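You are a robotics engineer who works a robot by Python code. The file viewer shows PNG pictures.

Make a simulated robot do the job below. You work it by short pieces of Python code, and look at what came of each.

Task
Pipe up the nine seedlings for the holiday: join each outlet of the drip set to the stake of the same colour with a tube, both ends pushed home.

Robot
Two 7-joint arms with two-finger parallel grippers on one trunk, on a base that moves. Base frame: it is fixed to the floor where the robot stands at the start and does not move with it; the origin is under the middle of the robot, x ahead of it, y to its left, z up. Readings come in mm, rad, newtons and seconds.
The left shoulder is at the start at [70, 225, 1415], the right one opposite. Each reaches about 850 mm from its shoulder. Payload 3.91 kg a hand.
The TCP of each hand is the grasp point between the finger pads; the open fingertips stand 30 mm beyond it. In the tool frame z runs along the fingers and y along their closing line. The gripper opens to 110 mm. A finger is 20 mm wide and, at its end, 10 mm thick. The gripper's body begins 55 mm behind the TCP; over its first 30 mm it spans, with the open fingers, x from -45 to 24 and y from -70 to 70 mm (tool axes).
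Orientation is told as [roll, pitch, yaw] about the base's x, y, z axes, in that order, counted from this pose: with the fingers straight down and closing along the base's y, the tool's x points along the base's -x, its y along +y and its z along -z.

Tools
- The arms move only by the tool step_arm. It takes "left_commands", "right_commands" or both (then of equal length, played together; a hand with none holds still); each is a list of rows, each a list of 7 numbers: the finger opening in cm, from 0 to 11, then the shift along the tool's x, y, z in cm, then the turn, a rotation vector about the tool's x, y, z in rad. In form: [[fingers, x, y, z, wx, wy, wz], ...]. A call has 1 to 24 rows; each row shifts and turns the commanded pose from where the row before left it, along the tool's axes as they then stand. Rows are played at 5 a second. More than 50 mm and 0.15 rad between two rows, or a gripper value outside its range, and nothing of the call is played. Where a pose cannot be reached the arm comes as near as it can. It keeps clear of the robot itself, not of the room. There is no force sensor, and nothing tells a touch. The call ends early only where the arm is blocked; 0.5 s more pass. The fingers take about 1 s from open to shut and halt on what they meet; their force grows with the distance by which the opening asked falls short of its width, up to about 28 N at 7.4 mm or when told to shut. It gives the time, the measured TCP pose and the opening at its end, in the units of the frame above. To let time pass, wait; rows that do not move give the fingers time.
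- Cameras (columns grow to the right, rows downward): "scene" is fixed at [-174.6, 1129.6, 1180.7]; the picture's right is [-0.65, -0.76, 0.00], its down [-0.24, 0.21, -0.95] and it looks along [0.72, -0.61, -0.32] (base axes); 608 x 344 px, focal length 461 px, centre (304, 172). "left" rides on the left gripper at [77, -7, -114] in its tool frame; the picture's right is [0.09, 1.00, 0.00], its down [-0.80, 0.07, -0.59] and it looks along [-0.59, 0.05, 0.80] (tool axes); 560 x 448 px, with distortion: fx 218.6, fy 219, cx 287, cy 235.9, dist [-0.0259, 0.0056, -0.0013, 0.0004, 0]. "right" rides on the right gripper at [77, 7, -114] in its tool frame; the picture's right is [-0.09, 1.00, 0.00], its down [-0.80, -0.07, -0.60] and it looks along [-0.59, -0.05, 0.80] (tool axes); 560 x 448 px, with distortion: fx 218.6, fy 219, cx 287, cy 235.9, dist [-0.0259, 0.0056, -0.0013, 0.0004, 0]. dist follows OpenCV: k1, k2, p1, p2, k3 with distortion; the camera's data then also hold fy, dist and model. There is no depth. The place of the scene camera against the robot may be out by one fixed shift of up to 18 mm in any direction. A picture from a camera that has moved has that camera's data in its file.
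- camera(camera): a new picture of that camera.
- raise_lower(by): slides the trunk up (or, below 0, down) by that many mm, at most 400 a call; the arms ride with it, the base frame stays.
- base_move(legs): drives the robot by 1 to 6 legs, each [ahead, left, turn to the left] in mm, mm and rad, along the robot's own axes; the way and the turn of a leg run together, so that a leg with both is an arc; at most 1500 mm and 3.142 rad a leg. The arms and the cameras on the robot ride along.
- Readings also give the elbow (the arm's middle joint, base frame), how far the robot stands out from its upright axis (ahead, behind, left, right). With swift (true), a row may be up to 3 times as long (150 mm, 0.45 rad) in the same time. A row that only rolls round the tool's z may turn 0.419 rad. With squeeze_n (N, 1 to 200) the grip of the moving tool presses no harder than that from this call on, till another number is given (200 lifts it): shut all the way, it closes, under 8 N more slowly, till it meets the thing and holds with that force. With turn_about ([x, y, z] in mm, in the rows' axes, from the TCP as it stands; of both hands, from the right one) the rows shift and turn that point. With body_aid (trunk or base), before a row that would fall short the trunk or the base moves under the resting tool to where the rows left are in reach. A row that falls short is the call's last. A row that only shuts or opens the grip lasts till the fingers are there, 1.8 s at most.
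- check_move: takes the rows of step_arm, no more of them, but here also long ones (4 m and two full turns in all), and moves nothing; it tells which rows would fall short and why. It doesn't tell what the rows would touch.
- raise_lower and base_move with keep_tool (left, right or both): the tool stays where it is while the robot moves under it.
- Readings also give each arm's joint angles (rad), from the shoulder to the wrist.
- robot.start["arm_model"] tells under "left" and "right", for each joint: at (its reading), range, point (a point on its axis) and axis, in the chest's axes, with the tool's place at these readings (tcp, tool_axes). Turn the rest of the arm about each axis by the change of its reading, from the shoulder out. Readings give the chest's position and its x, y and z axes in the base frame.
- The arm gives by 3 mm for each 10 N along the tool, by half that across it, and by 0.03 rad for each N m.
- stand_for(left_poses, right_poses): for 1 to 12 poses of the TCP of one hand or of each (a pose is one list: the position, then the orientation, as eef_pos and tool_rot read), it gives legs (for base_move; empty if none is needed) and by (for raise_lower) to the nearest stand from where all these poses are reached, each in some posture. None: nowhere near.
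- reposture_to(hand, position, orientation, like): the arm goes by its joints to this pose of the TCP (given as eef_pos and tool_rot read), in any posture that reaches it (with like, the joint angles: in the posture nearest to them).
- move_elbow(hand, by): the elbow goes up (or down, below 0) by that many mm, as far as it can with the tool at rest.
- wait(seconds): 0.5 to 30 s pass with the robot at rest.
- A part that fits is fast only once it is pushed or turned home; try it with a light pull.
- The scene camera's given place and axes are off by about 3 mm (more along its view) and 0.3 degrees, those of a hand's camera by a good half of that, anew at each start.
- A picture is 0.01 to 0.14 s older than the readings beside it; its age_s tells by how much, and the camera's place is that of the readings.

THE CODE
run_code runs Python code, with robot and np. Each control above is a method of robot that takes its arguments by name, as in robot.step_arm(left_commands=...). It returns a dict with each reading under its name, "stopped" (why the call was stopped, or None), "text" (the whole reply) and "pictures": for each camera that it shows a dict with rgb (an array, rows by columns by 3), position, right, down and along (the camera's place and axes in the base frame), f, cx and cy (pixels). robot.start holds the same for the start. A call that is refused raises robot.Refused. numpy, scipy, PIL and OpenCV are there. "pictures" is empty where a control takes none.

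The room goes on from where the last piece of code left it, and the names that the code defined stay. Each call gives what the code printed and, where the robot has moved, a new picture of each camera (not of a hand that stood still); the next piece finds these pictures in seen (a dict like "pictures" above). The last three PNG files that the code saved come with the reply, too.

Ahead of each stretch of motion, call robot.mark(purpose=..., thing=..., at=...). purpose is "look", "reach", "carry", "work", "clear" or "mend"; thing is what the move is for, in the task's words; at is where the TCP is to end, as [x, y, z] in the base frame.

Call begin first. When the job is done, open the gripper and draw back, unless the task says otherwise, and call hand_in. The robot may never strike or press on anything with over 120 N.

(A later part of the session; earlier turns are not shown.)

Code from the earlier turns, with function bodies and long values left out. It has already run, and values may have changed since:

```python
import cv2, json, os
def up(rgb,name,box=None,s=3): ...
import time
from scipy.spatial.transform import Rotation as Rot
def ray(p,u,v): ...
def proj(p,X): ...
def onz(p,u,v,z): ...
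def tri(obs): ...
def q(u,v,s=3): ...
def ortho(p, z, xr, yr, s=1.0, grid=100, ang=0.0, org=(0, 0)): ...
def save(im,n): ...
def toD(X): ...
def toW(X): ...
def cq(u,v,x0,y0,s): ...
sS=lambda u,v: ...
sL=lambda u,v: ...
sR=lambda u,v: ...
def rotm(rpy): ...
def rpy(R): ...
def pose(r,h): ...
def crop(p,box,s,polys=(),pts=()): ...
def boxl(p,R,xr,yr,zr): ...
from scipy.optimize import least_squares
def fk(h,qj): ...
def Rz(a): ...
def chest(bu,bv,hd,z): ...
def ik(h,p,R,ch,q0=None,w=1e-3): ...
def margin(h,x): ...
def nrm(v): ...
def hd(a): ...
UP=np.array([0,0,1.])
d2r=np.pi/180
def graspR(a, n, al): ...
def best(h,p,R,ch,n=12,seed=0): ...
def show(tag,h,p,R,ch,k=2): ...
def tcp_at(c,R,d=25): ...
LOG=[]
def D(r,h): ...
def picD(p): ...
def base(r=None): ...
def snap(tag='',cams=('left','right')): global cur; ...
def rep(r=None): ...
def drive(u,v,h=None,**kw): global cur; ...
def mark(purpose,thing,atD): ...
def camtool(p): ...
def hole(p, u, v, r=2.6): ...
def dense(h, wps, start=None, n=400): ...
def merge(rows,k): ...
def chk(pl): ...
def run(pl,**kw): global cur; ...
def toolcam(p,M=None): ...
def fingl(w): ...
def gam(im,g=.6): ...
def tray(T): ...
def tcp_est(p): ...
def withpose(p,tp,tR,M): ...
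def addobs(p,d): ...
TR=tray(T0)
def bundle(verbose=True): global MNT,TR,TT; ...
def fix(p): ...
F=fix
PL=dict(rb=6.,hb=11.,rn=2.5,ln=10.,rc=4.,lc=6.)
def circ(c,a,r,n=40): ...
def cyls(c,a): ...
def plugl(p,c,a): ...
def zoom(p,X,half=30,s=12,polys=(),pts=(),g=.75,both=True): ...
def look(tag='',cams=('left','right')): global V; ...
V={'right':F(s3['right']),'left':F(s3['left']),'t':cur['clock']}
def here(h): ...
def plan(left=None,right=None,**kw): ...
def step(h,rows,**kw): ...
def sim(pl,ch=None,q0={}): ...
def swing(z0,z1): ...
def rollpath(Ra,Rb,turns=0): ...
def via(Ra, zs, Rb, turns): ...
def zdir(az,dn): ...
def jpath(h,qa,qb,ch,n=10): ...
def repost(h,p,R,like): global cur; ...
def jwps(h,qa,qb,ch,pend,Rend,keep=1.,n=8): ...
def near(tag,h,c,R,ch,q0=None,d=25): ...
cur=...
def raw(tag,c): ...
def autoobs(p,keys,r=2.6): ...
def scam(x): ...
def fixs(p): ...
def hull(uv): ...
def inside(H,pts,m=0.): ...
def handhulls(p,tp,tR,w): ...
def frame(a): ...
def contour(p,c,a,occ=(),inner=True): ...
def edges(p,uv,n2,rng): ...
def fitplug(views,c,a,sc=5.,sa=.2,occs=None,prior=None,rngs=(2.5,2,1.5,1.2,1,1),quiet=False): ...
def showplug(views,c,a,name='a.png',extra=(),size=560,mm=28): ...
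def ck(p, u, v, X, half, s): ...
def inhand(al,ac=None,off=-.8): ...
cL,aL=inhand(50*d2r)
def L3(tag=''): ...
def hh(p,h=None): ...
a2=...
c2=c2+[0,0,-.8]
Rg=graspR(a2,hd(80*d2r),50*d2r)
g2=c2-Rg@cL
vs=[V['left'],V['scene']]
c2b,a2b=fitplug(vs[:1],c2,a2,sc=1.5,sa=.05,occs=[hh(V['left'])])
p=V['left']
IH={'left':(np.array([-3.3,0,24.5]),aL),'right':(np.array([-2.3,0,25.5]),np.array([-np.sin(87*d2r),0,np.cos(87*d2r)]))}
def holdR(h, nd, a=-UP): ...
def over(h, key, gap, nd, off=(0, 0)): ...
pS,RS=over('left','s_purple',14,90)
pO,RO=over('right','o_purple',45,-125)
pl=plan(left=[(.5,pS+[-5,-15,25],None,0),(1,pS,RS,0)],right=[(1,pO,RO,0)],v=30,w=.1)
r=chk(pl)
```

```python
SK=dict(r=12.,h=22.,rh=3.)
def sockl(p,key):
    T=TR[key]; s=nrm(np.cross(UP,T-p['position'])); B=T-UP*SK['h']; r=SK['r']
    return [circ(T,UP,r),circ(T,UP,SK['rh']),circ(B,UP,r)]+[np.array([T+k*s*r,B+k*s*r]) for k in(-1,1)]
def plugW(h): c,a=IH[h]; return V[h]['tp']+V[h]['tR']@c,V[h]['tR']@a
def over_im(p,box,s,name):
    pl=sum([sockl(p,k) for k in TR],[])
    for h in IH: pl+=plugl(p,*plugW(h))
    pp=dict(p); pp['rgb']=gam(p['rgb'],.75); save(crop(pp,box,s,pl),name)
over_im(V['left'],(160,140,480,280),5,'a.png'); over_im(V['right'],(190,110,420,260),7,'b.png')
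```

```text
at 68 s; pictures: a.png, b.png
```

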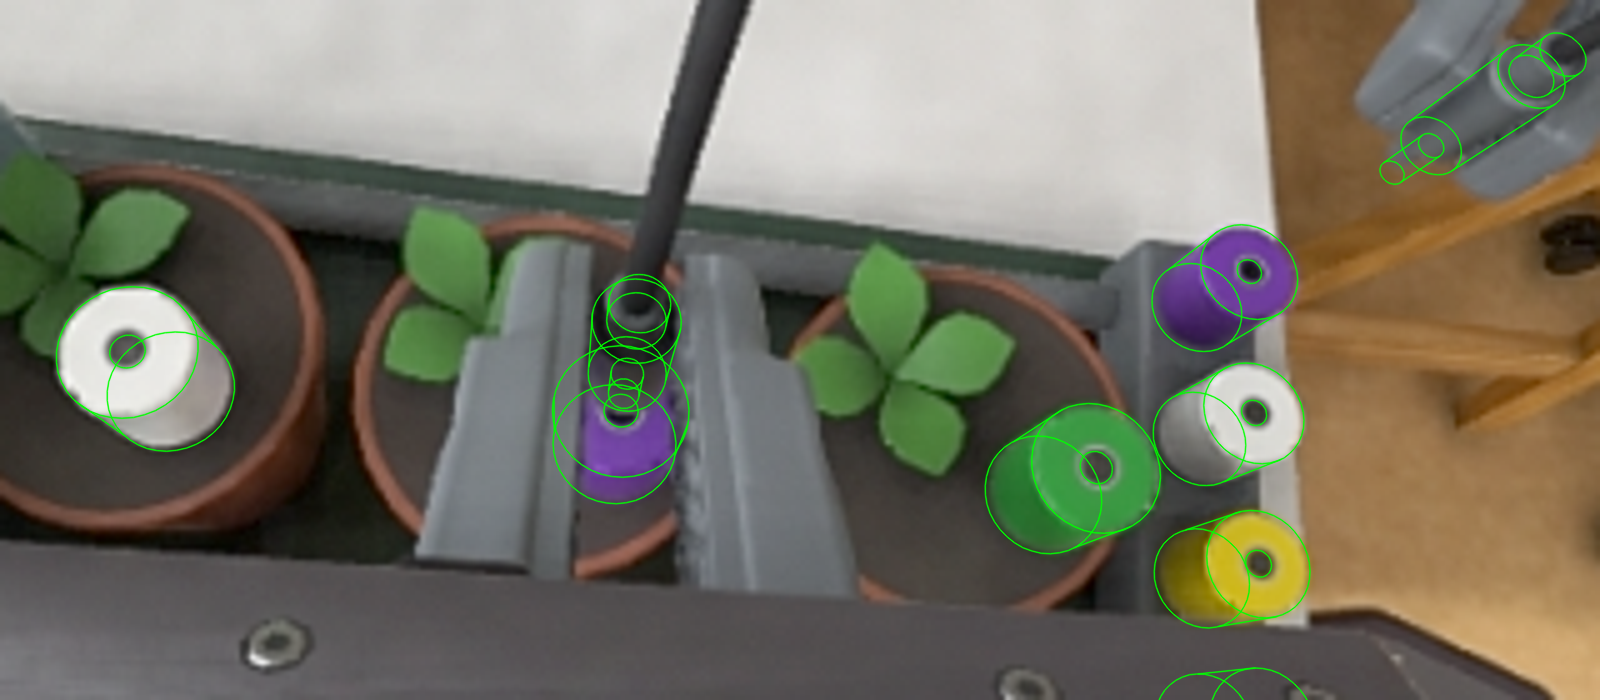

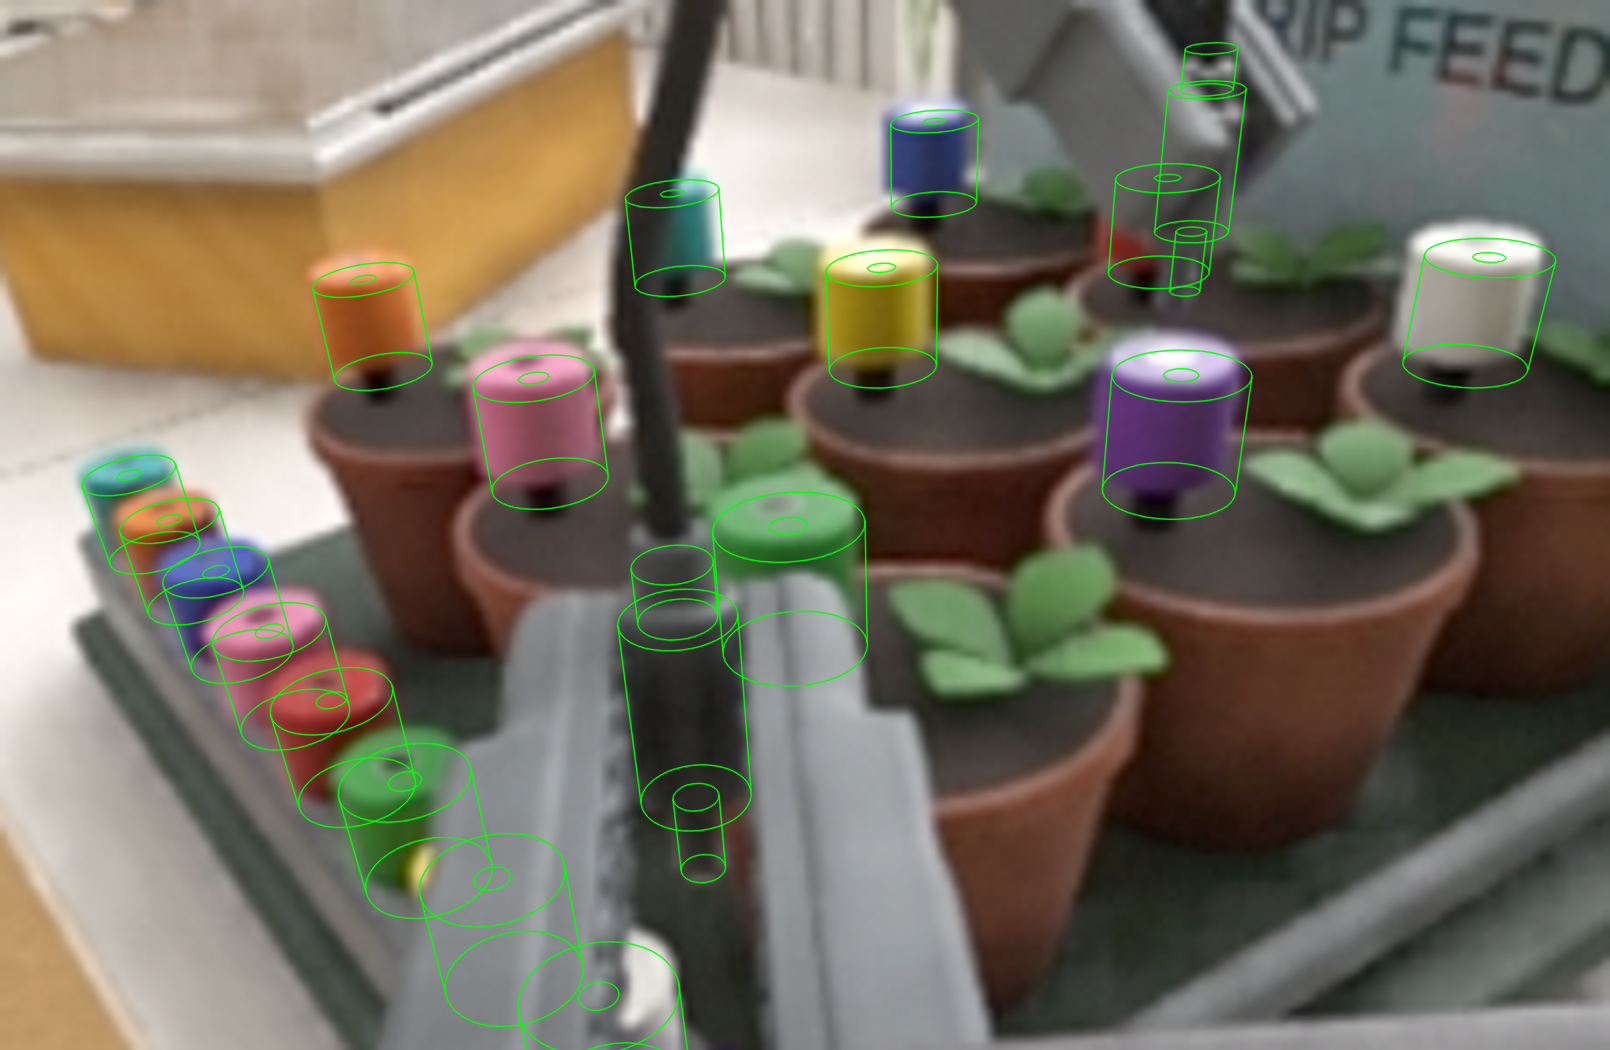

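```python
DONE=set()
def bodymask(p):
    # the hand's own body in its picture
    if p['cam']=='right': return hull([(116,315),(143,268),(438,250),(468,295),(545,400),(540,448),(50,448),(55,400)])
    return hull([(100,290),(122,246),(436,262),(467,308),(535,410),(535,448),(25,448),(28,390)])
def sockcontour(p,key,occ,Hs):
    T=TR[key]; r=SK['r']; d=T-p['position']; dp=d*[1,1,0]; t=nrm(dp); s=np.cross(UP,t); k=min(.99,r/np.linalg.norm(dp)); th0=np.arccos(-k)
    xs=[];ts=[];cs=[]
    for th in np.linspace(-np.pi,np.pi,36,endpoint=False):
        rd=np.cos(th)*t+np.sin(th)*s
        if abs(th)<th0-.1: xs.append(T+r*rd-UP*.25-rd*.2); ts.append(np.cross(UP,rd))
        elif abs(th)>th0+.1 and key[0]=='s': xs.append(T+r*rd-UP*(SK['h']-.25)-rd*.2); ts.append(np.cross(UP,rd))
    for sg in(-1,1):
        for f in np.linspace(.12,.88,8): xs.append(T+r*(np.cos(th0)*t+sg*np.sin(th0)*s)-UP*SK['h']*f); ts.append(UP)
    xs=np.array(xs);ts=np.array(ts); uv=proj(p,xs); t2=proj(p,xs+ts*.1)-uv; n2=np.stack([t2[:,1],-t2[:,0]],1); n2/=np.linalg.norm(n2,axis=1)[:,None]+1e-12
    n2*=np.sign(((uv-proj(p,T-UP*11))*n2).sum(1))[:,None]
    keep=(uv[:,0]>8)&(uv[:,0]<p['rgb'].shape[1]-8)&(uv[:,1]>8)&(uv[:,1]<p['rgb'].shape[0]-8)
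    if keep.any():
        for H in occ: keep&=~inside(H,uv,2.)
        for k2,H in Hs.items():
            if k2!=key and np.linalg.norm(TR[k2]-p['position'])<np.linalg.norm(d): keep&=~inside(H,uv,1.)
    return xs[keep],n2[keep]
def move_cam(p,x,piv):
    Rr_=Rot.from_rotvec(x[3:6]/1000).as_matrix(); o=dict(p); o['position']=piv+Rr_@(p['position']-piv)+x[:3]
    for k in('right','down','along'): o[k]=Rr_@p[k]
    o['tp']=piv+Rr_@(p['tp']-piv)+x[:3]; o['tR']=Rr_@p['tR']; return o
def register(p,occ=None,sp=1.,sr=1.5,quiet=False,skip=()):
    occ=[bodymask(p)]+(list(occ) if occ is not None else hh(p,'left')+hh(p,'right')); x=np.zeros(7); piv=p['tp']
    for it,rng in enumerate((3,2,1.5,1.2)):
        pp=move_cam(p,x,piv)
        Hs={k:hull(proj(pp,np.vstack([circ(T,UP,12,16),circ(T-UP*22,UP,12,16)]))) for k,T in TR.items() if proj(pp,T).min()>-50}
        X=[];N=[];K=[]
        for k in Hs:
            if k in skip: continue
            a,b=sockcontour(pp,k,occ,Hs)
            if len(a)>5: X.append(a);N.append(b);K+=[k]*len(a)
        if not X: print('no sockets'); return p
        X=np.vstack(X);N=np.vstack(N);uv=proj(pp,X); s_,w=edges(pp,uv,N,rng); tg=uv+N*s_[:,None]; K=np.array(K)
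        res=lambda x:((proj(move_cam(p,x,piv),X)-tg)*N).sum(1)+x[6]
        s=least_squares(lambda x:np.r_[res(x)*w/.5,x[:3]/sp,x[3:6]/sr,x[6]/.2],x,loss='cauchy' if it else 'soft_l1',f_scale=1.); x=s.x
    o=move_cam(p,x,piv); e=res(x); good=(w>.3)&(np.abs(e)<.7)
    o['good']=[k for k in Hs if (good&(K==k)).sum()>=14]
    if not quiet: print(p['cam'],'reg',np.round(x,2).tolist(),'inliers',good.sum(),'/',(w>.3).sum(),'rms %.2f'%np.sqrt((e[good]**2).mean()),len(o['good']))
    return o
Vr={c:register(V[c],sp=3,sr=5) for c in('left','right')}
for c in Vr: addobs(raw('over1',c),{k:proj(Vr[c],TR[k]) for k in Vr[c]['good']})
bundle()
for c in('left','right'): V[c]=F(raw('over1',c))
for c in('left','right'): V[c]=register(V[c])
over_im(V['right'],(190,110,420,260),7,'b.png')
```

```text
left reg [0.58, 0.12, -0.71, -0.5, 5.59, 0.81, -0.05] inliers 186 / 191 rms 0.25 5
right reg [-1.72, -2.54, -2.96, -0.08, -1.49, -6.14, -0.32] inliers 440 / 517 rms 0.35 14
mount [-1.35, 0.91, 0.73, -0.74, -5.26, -0.66, 1.21, -0.73, 0.77, -3.08, -2.34, -1.22] hw -0.01
tray [493.898, -469.322, -0.043, 794.126, 34.901, 58.772, 11.89, 838.022, 85.825]
right 16 rms 0.07 vs cam [ 2.1  0.3 -0.6  0.6 -0.1  0.6] vs read [-0.1  0.5  0.7]
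left 12 rms 0.05 vs cam [ 0.5 -0.5 -1.4  0.7 -0.1 -1.3] vs read [-0.8  1.1  0.2]
left 11 rms 0.13 vs cam [-0.3  0.2 -0.1 -0.8 -0.  -0.3] vs read [-0.1 -0.4  1.2]
right 5 rms 0.10 vs cam [ 0.4 -1.3  0.6 -0.5  1.1  0.1] vs read [-0.8 -0.4  0.4]
left 9 rms 0.06 vs cam [ 0.1 -1.   0.2 -0.4  0.2  1.1] vs read [0.2 0.1 0.3]
left 8 rms 0.05 vs cam [ 0.6  0.4 -0.2  1.3 -0.5 -0.3] vs read [-0.7  0.1  0.3]
left 11 rms 0.08 vs cam [ 0.4 -0.4 -1.6  0.1 -0.2 -0.6] vs read [-0.5  1.3  1. ]
left 5 rms 0.13 vs cam [ 0.8  0.3 -0.3  0.8 -0.1  1.4] vs read [-0.7  1.3  0.5]
right 14 rms 0.07 vs cam [ 1.  -1.  -2.4  0.3  0.7  0.3] vs read [-1.9 -0.6 -0.5]
fingers [[-0.1, -0.0], [0.3, -0.3], [0.0, -0.4], [-0.6, -0.3], [0.3, -0.1], [0.5, -0.2], [-0.3, -0.1], [-0.3, -0.1]]
left reg [0.4, 0.83, -0.12, 0.04, 3.77, 1.01, -0.09] inliers 187 / 191 rms 0.25 5
right reg [-0.72, -0.72, -1.61, 0.52, -0.58, -2.42, -0.34] inliers 431 / 517 rms 0.34 14
at 68 s; pictures: b.png
```

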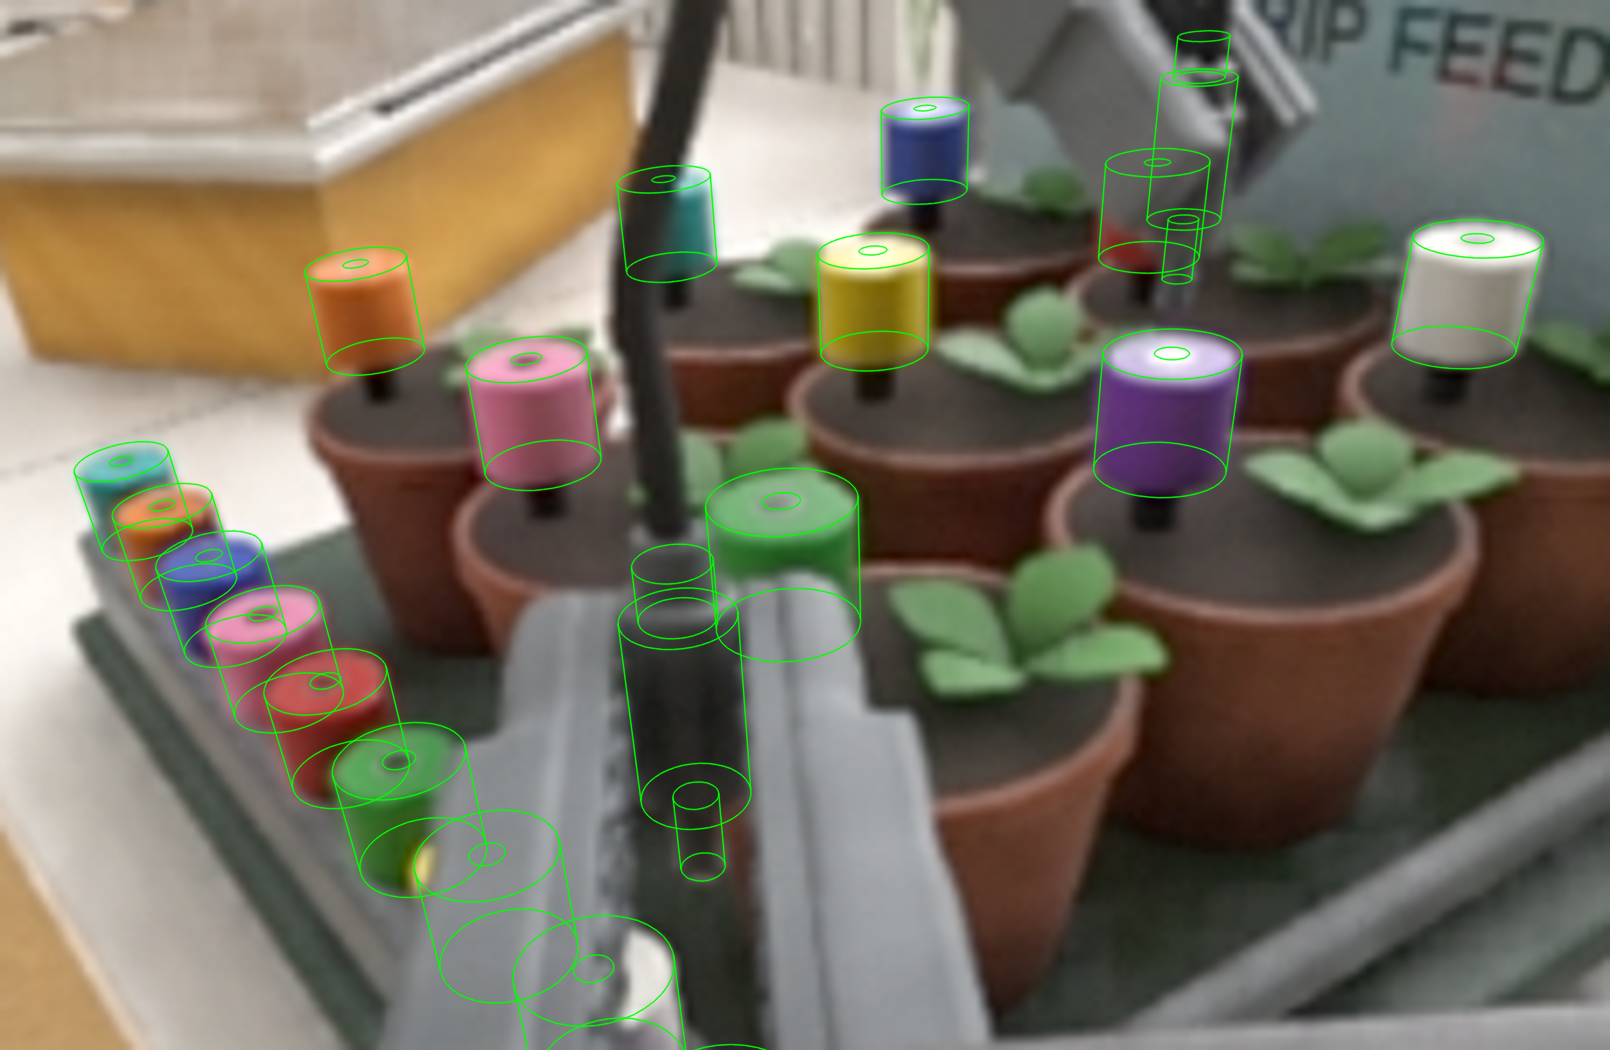

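```python
_tray=tray
def tray(T):
    T=np.array(T); T[4]=35; T[8]=86; T[5]=59; T[6]=12; T[7]=T[3]+44; return _tray(T)
bundle(False); print(np.round(TT[:4],3).tolist())
def LA(tag='',n=4,reg=True,cams=('left','right'),quiet=False):
    global V
    acc={c:[] for c in cams}
    for i in range(n):
        s=snap(tag,cams)
        for c in cams: acc[c].append(s[c]['rgb'].astype(np.float32))
        if i<n-1: LOG.pop()
    V={'t':cur['clock']}
    for c in cams: s[c]['rgb']=np.clip(np.mean(acc[c],0)+.5,0,255).astype(np.uint8); V[c]=F(s[c])
    if reg:
        for c in cams: V[c]=register(V[c],quiet=quiet)
    return V
LA('over1a')
def pair(h,name,g=.5,mm=26):
    c,a=plugW(h); vs=[dict(V[k],rgb=gam(V[k]['rgb'],g/.75)) for k in('left','right')]; showplug(vs,c,a,name,size=640,mm=mm)
IH['left']=(IH['left'][0]+aL*3,aL)
pair('left','a.png'); pair('right','b.png')
```

```text
[493.69, -469.72, -0.042, 793.638]
left reg [0.71, 0.51, -0.24, -0.05, 4.48, 0.92, -0.07] inliers 186 / 191 rms 0.26 5
right reg [-0.89, -1.52, -1.83, 0.39, -0.43, -2.44, -0.32] inliers 442 / 524 rms 0.35 14
at 68 s; pictures: a.png, b.png
```

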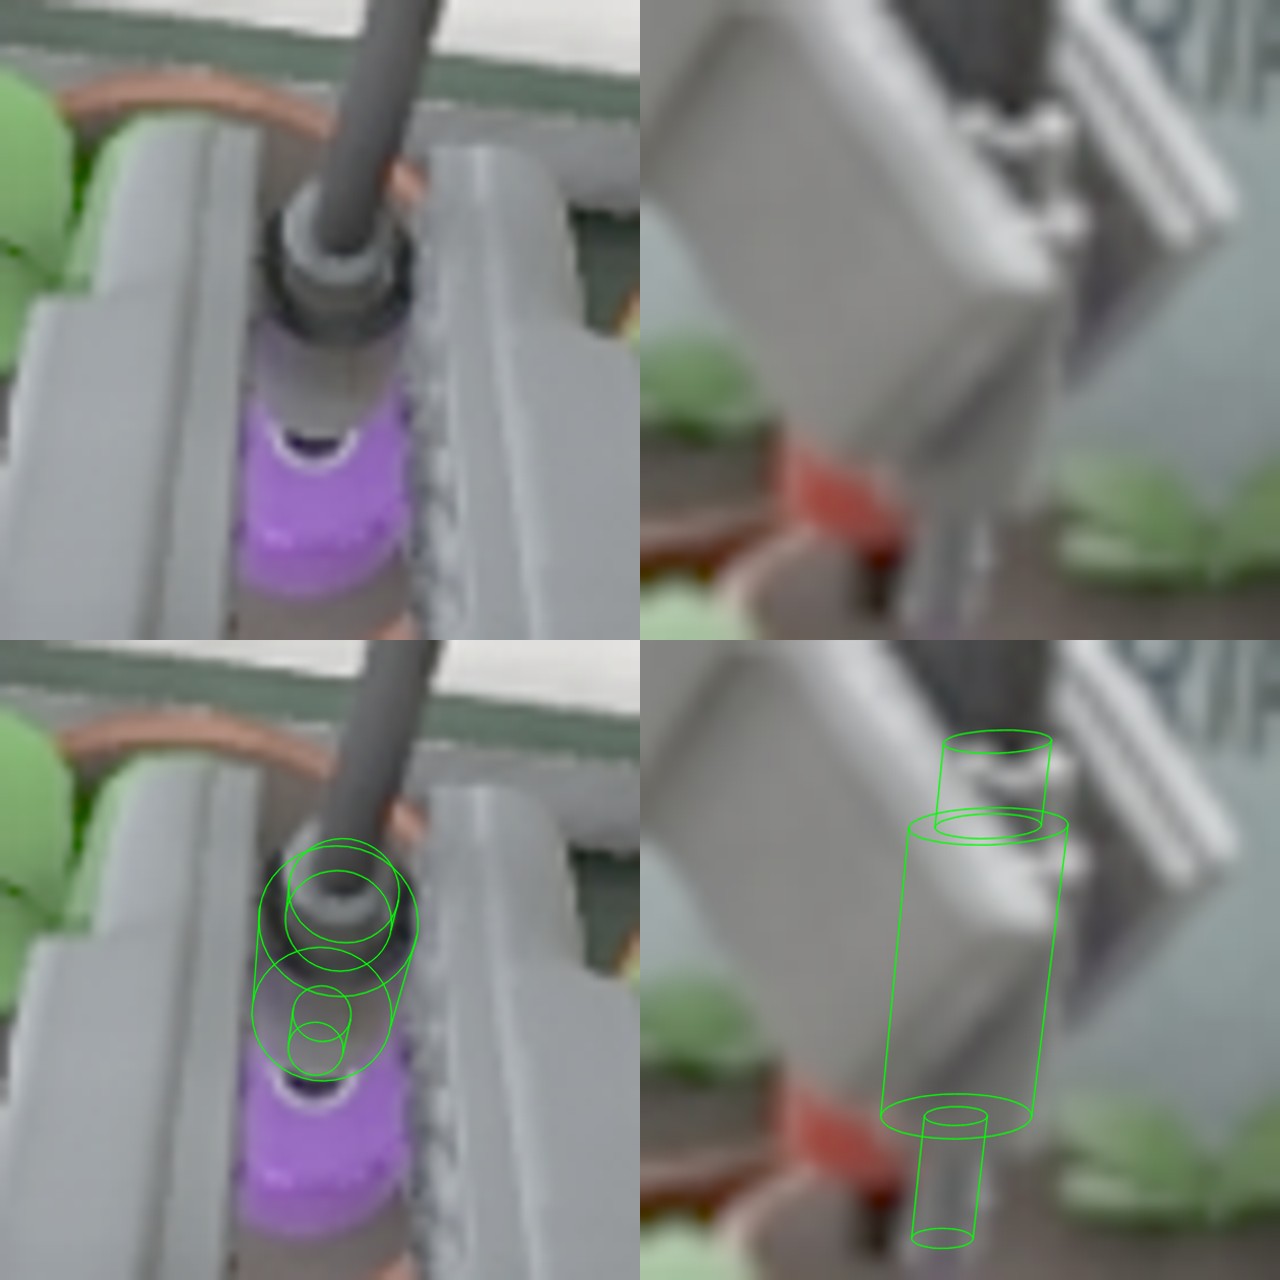

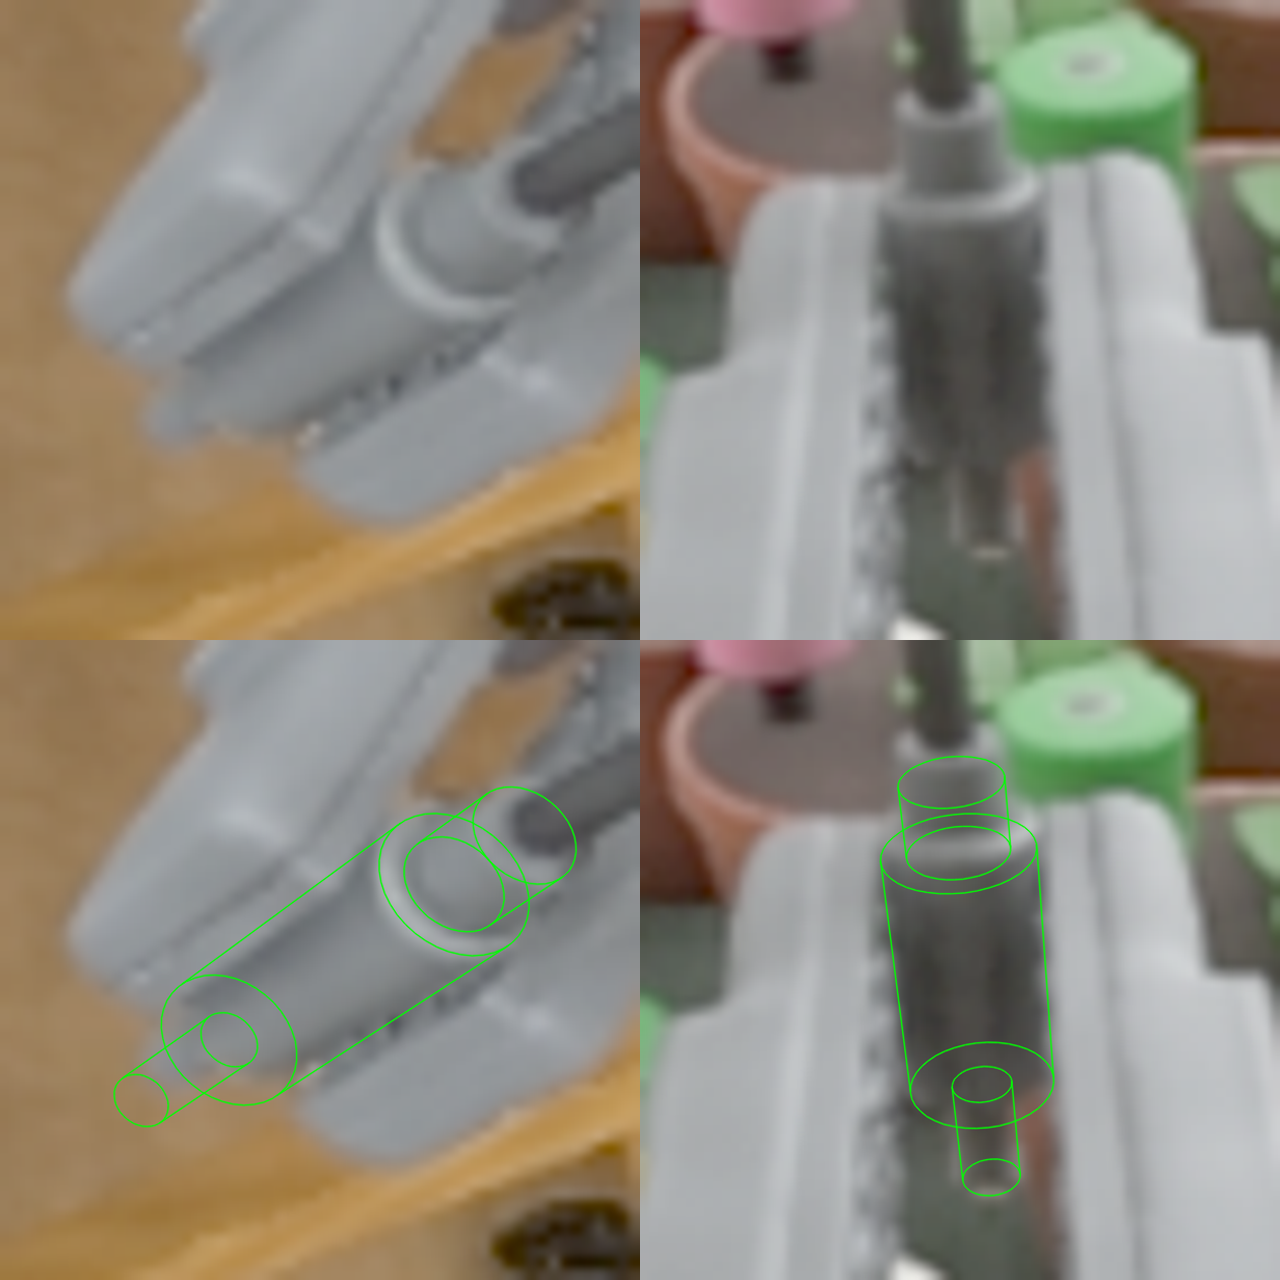

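```python
PL.update(ln=11.5,lc=7.5)
def hitbox(o,X,tp,tR,w):
    o=tR.T@(o-tp); X=(X-tp)@tR; d=X-o; hit=np.zeros(len(X),bool)
    for s in(-1,1):
        for y1,z0,z1 in((10,0,30.5),(16,-60,0.5)):
            ys=sorted([s*(w/2+.2),s*(w/2+y1)]); lo=np.array([-10.3,ys[0],z0]);hi=np.array([10.3,ys[1],z1])
            t0=(lo-o)/d;t1=(hi-o)/d; tn=np.minimum(t0,t1).max(1);tf=np.maximum(t0,t1).min(1); hit|=(tn<tf)&(tn<.999)
    return hit
_contour=contour
def contour(p,c,a,occ=()):
    hand=None
    if isinstance(occ,dict): hand=occ['hand']; occ=occ['hulls']
    X,N=_contour(p,c,a,occ); a=nrm(a); xs=[];ts=[];cs=[]
    A=c-a*(PL['hb']+PL['lc']); d=A-p['position']; dp=d-(d@a)*a; s=nrm(np.cross(a,d)); t=nrm(dp)
    if d@a>0.15*np.linalg.norm(d):
        for E,r in((A,2.5),(A-0*a+a*.2,3.9),(c-a*(PL['hb']-.3),5.8)):
            for th in np.linspace(-1.1,1.1,7):
                rd=-np.cos(th)*t+np.sin(th)*s; xs.append(E+r*rd); ts.append(np.cross(a,rd)); cs.append(E)
    for sg in(-1,1):
        for f in(.5,1.5,2.5,3.5,4.5): xs.append(A-a*f+sg*2.5*s); ts.append(a); cs.append(A-a*f)
    xs=np.array(xs);uv=proj(p,xs); t2=proj(p,xs+np.array(ts)*.1)-uv; n2=np.stack([t2[:,1],-t2[:,0]],1); n2/=np.linalg.norm(n2,axis=1)[:,None]+1e-12
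    n2*=np.sign(((uv-proj(p,np.array(cs)))*n2).sum(1))[:,None]
    if hand is not None: k=~hitbox(p['position'],xs,*hand); xs,n2=xs[k],n2[k]
    return np.vstack([X,xs]),np.vstack([N,n2])
def fitheld(h,cams=('left','right'),sc=2.5,sa=.06,name='a.png',rngs=(2.5,2,1.5,1.2,1,1),extra=(),dz=0,mm=27):
    q_=V[h]; tp,tR,w=q_['tp'],q_['tR'],q_['w']; c,a=plugW(h); c=c+a*dz
    vs=[V[k] for k in cams]; occs=[dict(hand=(tp,tR,w),hulls=handhulls(p,tp,tR,w)+[bodymask(p)]) for p in vs]
    pri=lambda c,a:np.array([(tR[:,1]@(c-tp))/.4,tR[:,1]@a/.01])
    c,a=fitplug(vs,c,a,sc=sc,sa=sa,occs=occs,prior=pri,rngs=rngs)
    IH[h]=(tR.T@(c-tp),tR.T@a); ct,at=IH[h]
    low=at@np.array([-9.6,0,30]); print(' in hand',ct,'alpha %.1f'%np.degrees(np.arctan2(-at[0],at[2])),'ay %.3f'%at[1],'shoulder beyond pad %.1f'%(at@ct+11-low))
    if name: showplug([dict(p,rgb=gam(p['rgb'],.7)) for p in vs],c,a,name,size=500,mm=mm,extra=extra)
    return c,a
def tiprel(h,key):
    c,a=plugW(h); t=c+a*(PL['hb']+PL['ln']); print(h,'tip -',key,np.round(t-TR[key],2).tolist(),'tilt',np.round(a[:2],3).tolist()); return t-TR[key]
fitheld('left',dz=2); tiprel('left','s_purple')
fitheld('right',name='b.png',dz=-1.5); tiprel('right','o_purple')
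```

```text
plug [ 636.1 -548.7  867.2] [-0.014  0.065 -0.998] sd [0.13, 0.14, 0.21] [0.006, 0.005] bias [-0.12, 0.01] n [43, 44] rms 0.73
 in hand [-6.6  0.1 27.4] alpha 53.8 ay 0.005 shoulder beyond pad 7.0
left tip - s_purple [0.4, 2.6, 7.13] tilt [-0.014, 0.065]
plug [ 487.3 -611.8  859.9] [ 0.004 -0.015 -1.   ] sd [0.14, 0.18, 0.11] [0.009, 0.005] bias [-0.08, -0.2] n [31, 53] rms 0.70
 in hand [-0.4  0.3 25.9] alpha 87.9 ay 0.016 shoulder beyond pad 1.7
right tip - o_purple [-0.31, -2.59, 43.75] tilt [0.004, -0.015]
at 68 s; pictures: a.png, b.png
```

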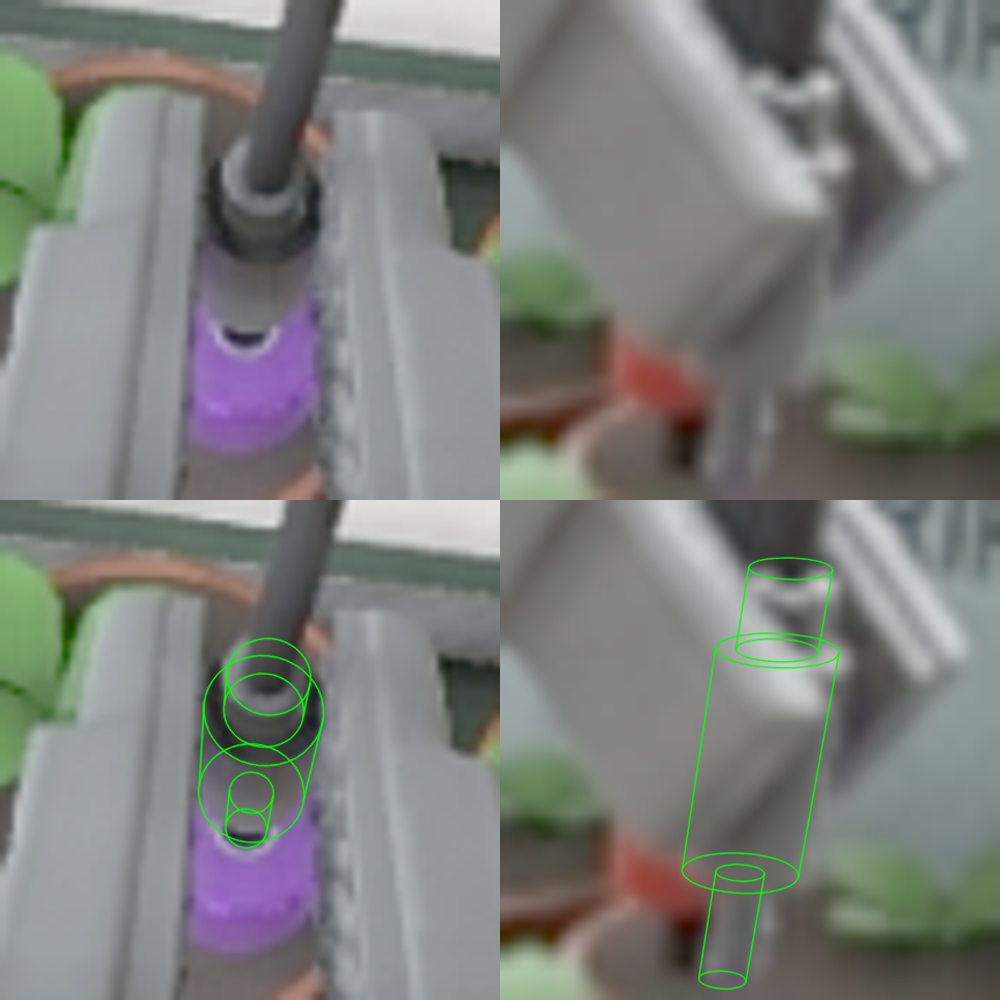

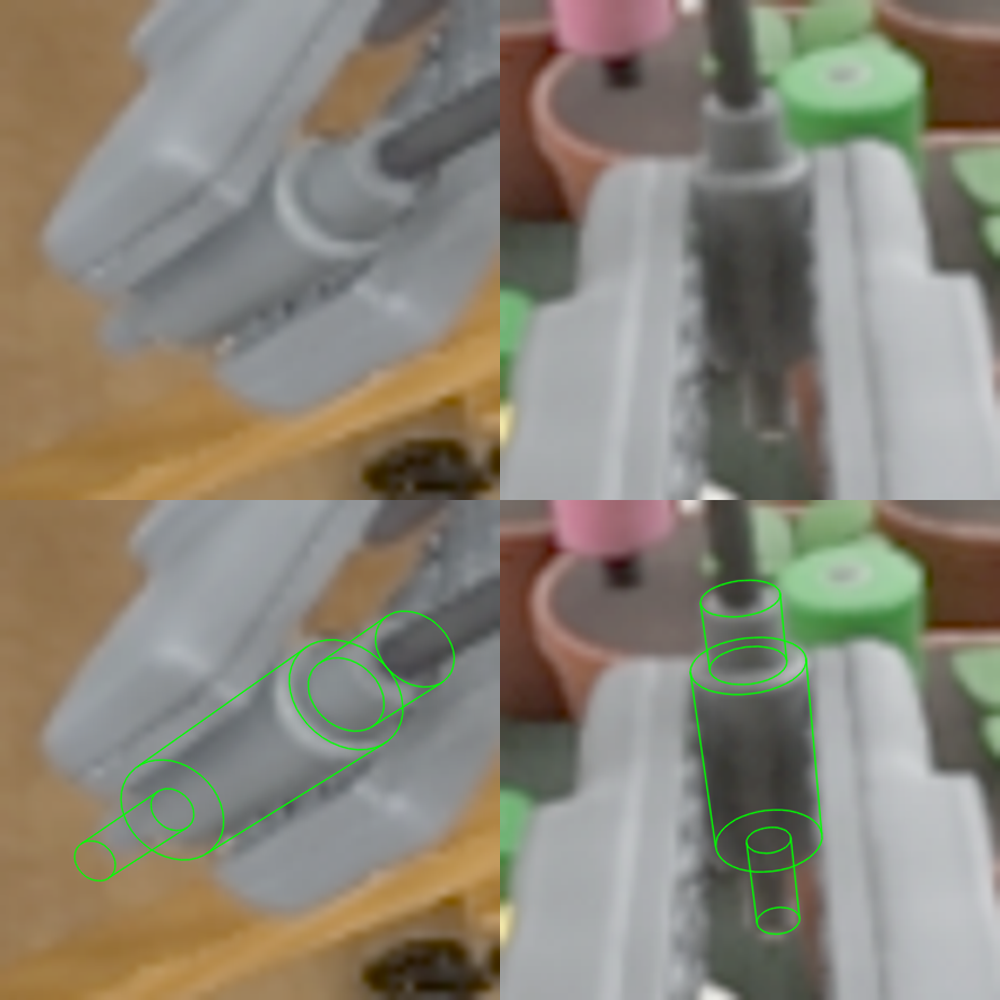

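```python
LM=dict(tube=(-18.5,2.5),ring=(-11,5.5),bot=(11,5.8),tip=(22.5,2.1),noz=(14,2.5))
def lmpt(p,c,a,k):
    s,r=LM[k]; E=c+a*s; d=E-p['position']; t=nrm(d-(d@a)*a); return E-r*t*(1 if d@a>0 else -1)
MAPS={}
def viewheld(h,cams=('left','right'),name='a.png',size=600,mm=27,g=.55,both=True,key=None):
    c,a=plugW(h); c0=c+a*3; top=[];bot=[]
    for i,k in enumerate(cams):
        p=V[k]; ppm=np.linalg.norm(proj(p,c0+np.array(p['right']))-proj(p,c0)); hf=mm*ppm; u,v=proj(p,c0); s=size/(2*hf)
        MAPS[h,k]=(u-hf,v-hf,s); M=np.array([[1/s,0,u-hf],[0,1/s,v-hf]])
        im=cv2.warpAffine(gam(p['rgb'],g),M,(size,size),flags=cv2.INTER_CUBIC|cv2.WARP_INVERSE_MAP); top.append(im); o=im.copy()
        for pl_,col in [(x,(0,255,0)) for x in plugl(p,c,a)]+([(x,(255,255,0)) for x in sockl(p,key)[:2]] if key else []):
            cv2.polylines(o,[np.round((proj(p,pl_)-[u-hf,v-hf])*s*4).astype(np.int32)],False,col,1,cv2.LINE_AA,2)
        bot.append(o)
    save(np.vstack([np.hstack(top),np.hstack(bot)]) if both else np.hstack(bot),name)
def fitlm(h,obs,sal=.2,sc=4.,sy=.35,wt={}):
    # obs: {cam:{landmark:(x,y) in that camera's tile}}
    tp,tR=V[h]['tp'],V[h]['tR']; c0,a0=IH[h]; al0=np.arctan2(-a0[0],a0[2])
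    def ps(x): al=al0+x[3]/20; return c0+x[:3],nrm([-np.sin(al),x[4]/20,np.cos(al)])
    def f(x,raw=False):
        c,a=ps(x); r=[]
        for k,o in obs.items():
            u0,v0,s=MAPS[h,k]
            for n,xy in o.items(): r+=list((proj(V[k],lmpt(V[k],tp+tR@c,tR@a,n))-(np.array(xy)/s+[u0,v0]))/.4)
        if raw: return np.array(r)*.4
        return np.r_[r,x[0]/sc,x[2]/sc,c[1]/sy,x[3]/20/sal,x[4]/20/.012]
    s=least_squares(f,np.zeros(5),loss='soft_l1'); IH[h]=ps(s.x); ct,at=IH[h]
    print(h,'in hand',ct,'alpha %.1f'%np.degrees(np.arctan2(-at[0],at[2])),'ay %.3f'%at[1],'shoulder beyond pad %.1f'%(at@ct+11-max(at@np.array([-9.6,0,z]) for z in(30,18))),'res',np.round(f(s.x,True),1).tolist())
def oldmap(h,k,mm=27,size=500):
    c,a=plugW(h); p=V[k]; ppm=np.linalg.norm(proj(p,c+np.array(p['right']))-proj(p,c)); hf=max(10,int(mm*ppm)); u,v=proj(p,c); s=size/(2*hf)
    MAPS[h,k]=(int(u)-hf-.5+.5/s,int(v)-hf-.5+.5/s,s)
for h in IH:
    for k in('left','right'): oldmap(h,k)
fitlm('right',{'left':dict(tube=(378,168),ring=(290,232),tip=(102,346)),'right':dict(tube=(238,108),ring=(250,184),tip=(273,438))})
fitlm('left',{'left':dict(tube=(263,194),bot=(247,333)),'right':dict(tube=(290,82),tip=(234,492),noz=(242,415))})
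tiprel('left','s_purple');tiprel('right','o_purple')
viewheld('left',name='a.png',size=500,key='s_purple'); viewheld('right',name='b.png',size=500)
```

```text
right in hand [-0.8  0.  25. ] alpha 96.1 ay -0.003 shoulder beyond pad 1.5 res [0.2, 1.0, 0.5, -0.3, -0.3, 0.3, 0.6, -0.8, -0.1, 0.1, 0.1, 2.2]
left in hand [-6.3  0.  28.4] alpha 52.9 ay 0.005 shoulder beyond pad 7.4 res [0.2, 0.2, -0.4, -0.2, 0.3, -0.2, -0.4, 0.1, -0.0, 0.0]
left tip - s_purple [0.41, 1.31, 6.68] tilt [-0.015, 0.049]
right tip - o_purple [-3.19, -5.59, 43.65] tilt [-0.092, -0.122]
at 68 s; pictures: a.png, b.png
```

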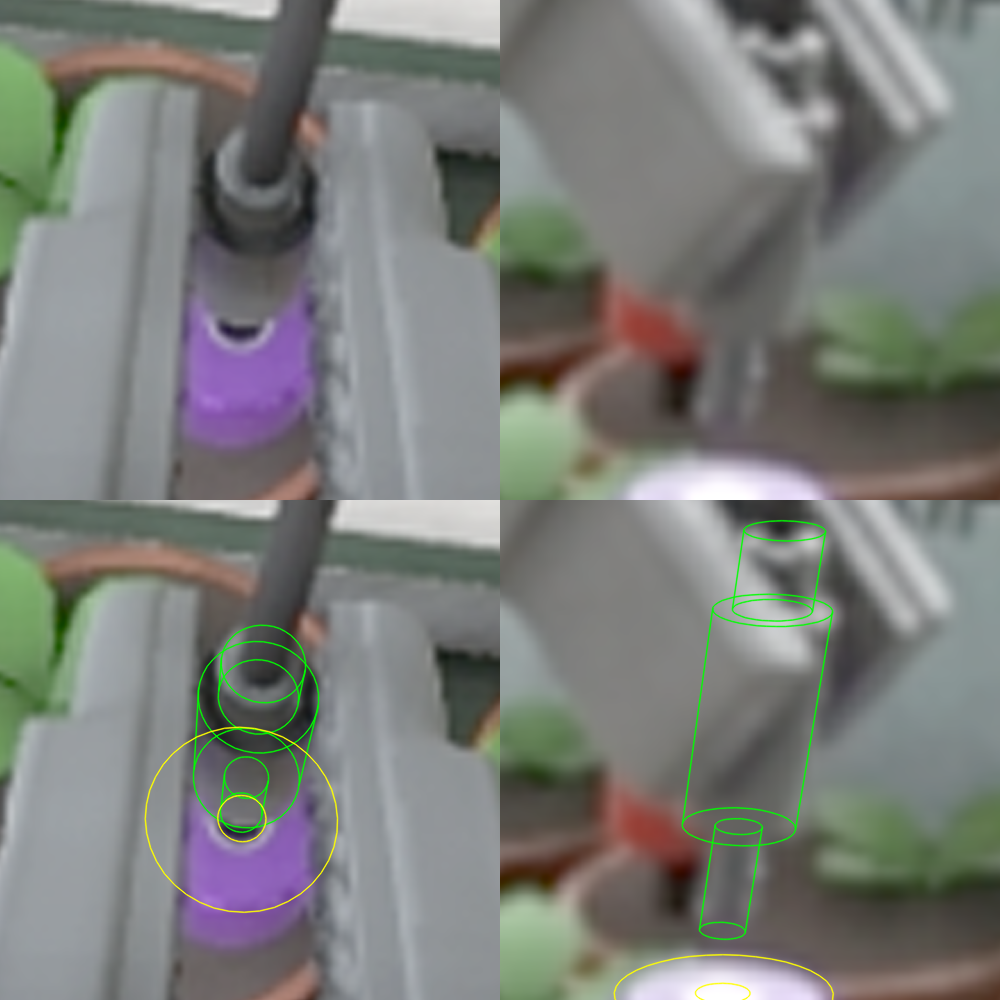

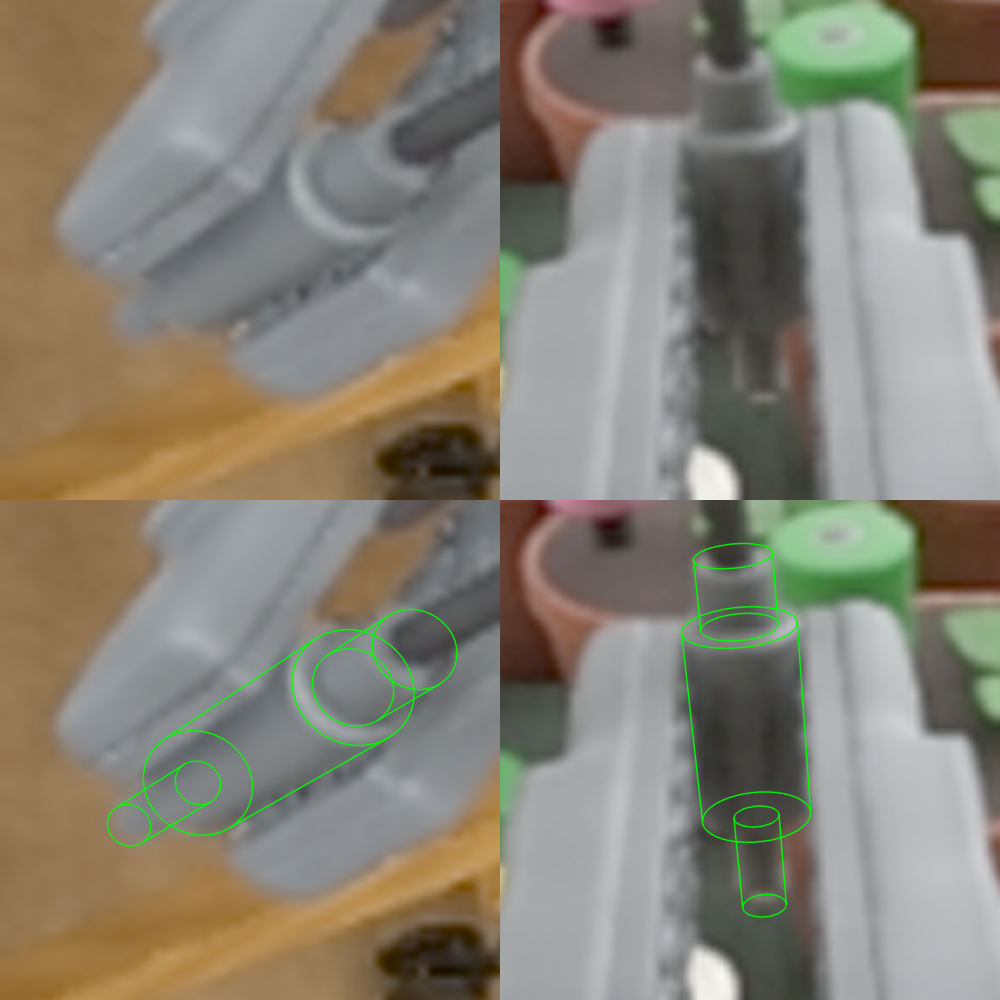

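```python
def setdims(lc,ln):
    PL.update(lc=lc,ln=ln); LM.update(tube=(-11-lc,2.5),tip=(11+ln,2.1))
oR_={'left':dict(tube=(391,152),ring=(303,216),tip=(116,330)),'right':dict(tube=(231,68),ring=(240,143),tip=(263,398))}
oL_={'left':dict(tube=(259,184),bot=(243,323)),'right':dict(tube=(283,42),tip=(225,428),noz=(235,365))}
for lc,ln in((7.5,11.5),(7,10),(6,10),(8,10),(7,9)):
    setdims(lc,ln); print(lc,ln)
    for i in range(1): fitlm('right',oR_,sal=.5); fitlm('left',oL_,sal=.5)
    tiprel('left','s_purple')
```

```text
7.5 11.5
right in hand [-0.8  0.  25.1] alpha 96.4 ay -0.004 shoulder beyond pad 1.4 res [0.2, 1.2, 0.5, -0.2, -0.1, 0.4, 0.3, -0.9, 0.1, 0.1, 0.2, 2.4]
left in hand [-6.2  0.1 28.8] alpha 52.8 ay 0.006 shoulder beyond pad 7.5 res [0.2, 0.1, -0.5, -0.1, 0.2, -0.3, -0.2, 1.0, -0.0, -0.1]
left tip - s_purple [0.34, 0.95, 6.53] tilt [-0.015, 0.048]
7 10
right in hand [-0.7  0.1 25.4] alpha 95.0 ay 0.002 shoulder beyond pad 1.5 res [-0.0, 1.4, 0.7, -0.1, 0.3, 0.3, 0.3, -0.2, 0.1, 0.2, 0.3, 0.1]
left in hand [-6.1  0.1 28.8] alpha 53.0 ay 0.009 shoulder beyond pad 7.5 res [0.1, 0.2, -0.3, -0.2, 0.2, 0.2, -0.1, -0.2, -0.1, -0.1]
left tip - s_purple [0.24, 0.85, 8.05] tilt [-0.019, 0.051]
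6 10
right in hand [-0.4 -0.  25.4] alpha 94.9 ay 0.004 shoulder beyond pad 1.2 res [-0.5, 1.8, 1.1, -0.4, 0.6, 0.1, 0.3, 0.9, -0.1, -0.2, 0.2, -0.2]
left in hand [-5.9  0.2 28.8] alpha 53.6 ay 0.009 shoulder beyond pad 7.3 res [0.1, 0.3, -0.3, -0.3, 0.3, 1.0, -0.1, -0.3, -0.1, -0.3]
left tip - s_purple [0.23, 0.92, 8.27] tilt [-0.019, 0.061]
8 10
right in hand [-1.   0.1 25.5] alpha 95.2 ay -0.001 shoulder beyond pad 1.7 res [0.5, 1.0, 0.3, 0.0, 0.1, 0.4, 0.4, -1.3, 0.2, 0.4, 0.3, 0.4]
left in hand [-6.5  0.1 29. ] alpha 52.6 ay 0.008 shoulder beyond pad 7.9 res [0.2, 0.0, -0.4, 0.0, 0.2, -0.5, -0.0, 0.1, -0.1, 0.2]
left tip - s_purple [0.3, 0.8, 7.67] tilt [-0.017, 0.045]
7 9
right in hand [-0.9  0.  25.4] alpha 95.1 ay 0.002 shoulder beyond pad 1.7 res [-0.2, 1.5, 0.5, -0.0, 0.9, -0.1, 0.3, 0.1, 0.1, 0.4, 0.2, -0.8]
left in hand [-6.2  0.2 28.9] alpha 53.1 ay 0.011 shoulder beyond pad 7.6 res [0.1, 0.2, -0.3, -0.1, 0.3, 0.3, 0.0, -0.9, -0.1, 0.0]
left tip - s_purple [0.21, 0.79, 8.92] tilt [-0.02, 0.052]
at 68 s; pictures: none, as the robot has not moved
```

```python
setdims(7,10); fitlm('right',oR_,sal=.5); fitlm('left',oL_,sal=.5)
def aim(h,key,gap,off=(0,0),tilt=1.):
    tp,tR=here(h); c,a=IH[h]; aw=tR@a; R=Rot.from_rotvec(swing(aw,-UP)*tilt).as_matrix()@tR
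    tip=TR[key]+np.array([off[0],off[1],gap]); return tip-R@(c+a*(PL['hb']+PL['ln'])),R
mark('work','plug into the purple stake',aim('left','s_purple',-10)[0])
p_,R=aim('left','s_purple',1.5); run(plan(left=[(1,p_,R,0)],v=6,w=.03,ramp=0))
LA('mouth1'); tiprel('left','s_purple'); viewheld('left',name='a.png',size=600,key='s_purple')
```

```text
right in hand [-0.7  0.1 25.4] alpha 95.0 ay 0.002 shoulder beyond pad 1.5 res [-0.0, 1.4, 0.7, -0.1, 0.3, 0.3, 0.3, -0.2, 0.1, 0.2, 0.3, 0.1]
left in hand [-6.1  0.1 28.8] alpha 53.0 ay 0.009 shoulder beyond pad 7.5 res [0.1, 0.2, -0.3, -0.2, 0.2, 0.2, -0.1, -0.2, -0.1, -0.1]
TEXT ["left joints allow a turn about the tool's z of: [1.396, -6.283]"]
left reg [0.81, 0.37, -0.31, -0.13, 1.21, 0.09, -0.05] inliers 184 / 191 rms 0.30 5
right reg [-0.8, -1.52, -1.92, 0.21, -0.32, -1.87, -0.31] inliers 410 / 490 rms 0.35 14
left tip - s_purple [0.14, -0.11, 1.82] tilt [0.002, -0.003]
at 69 s; pictures: scene, left, a.png
```

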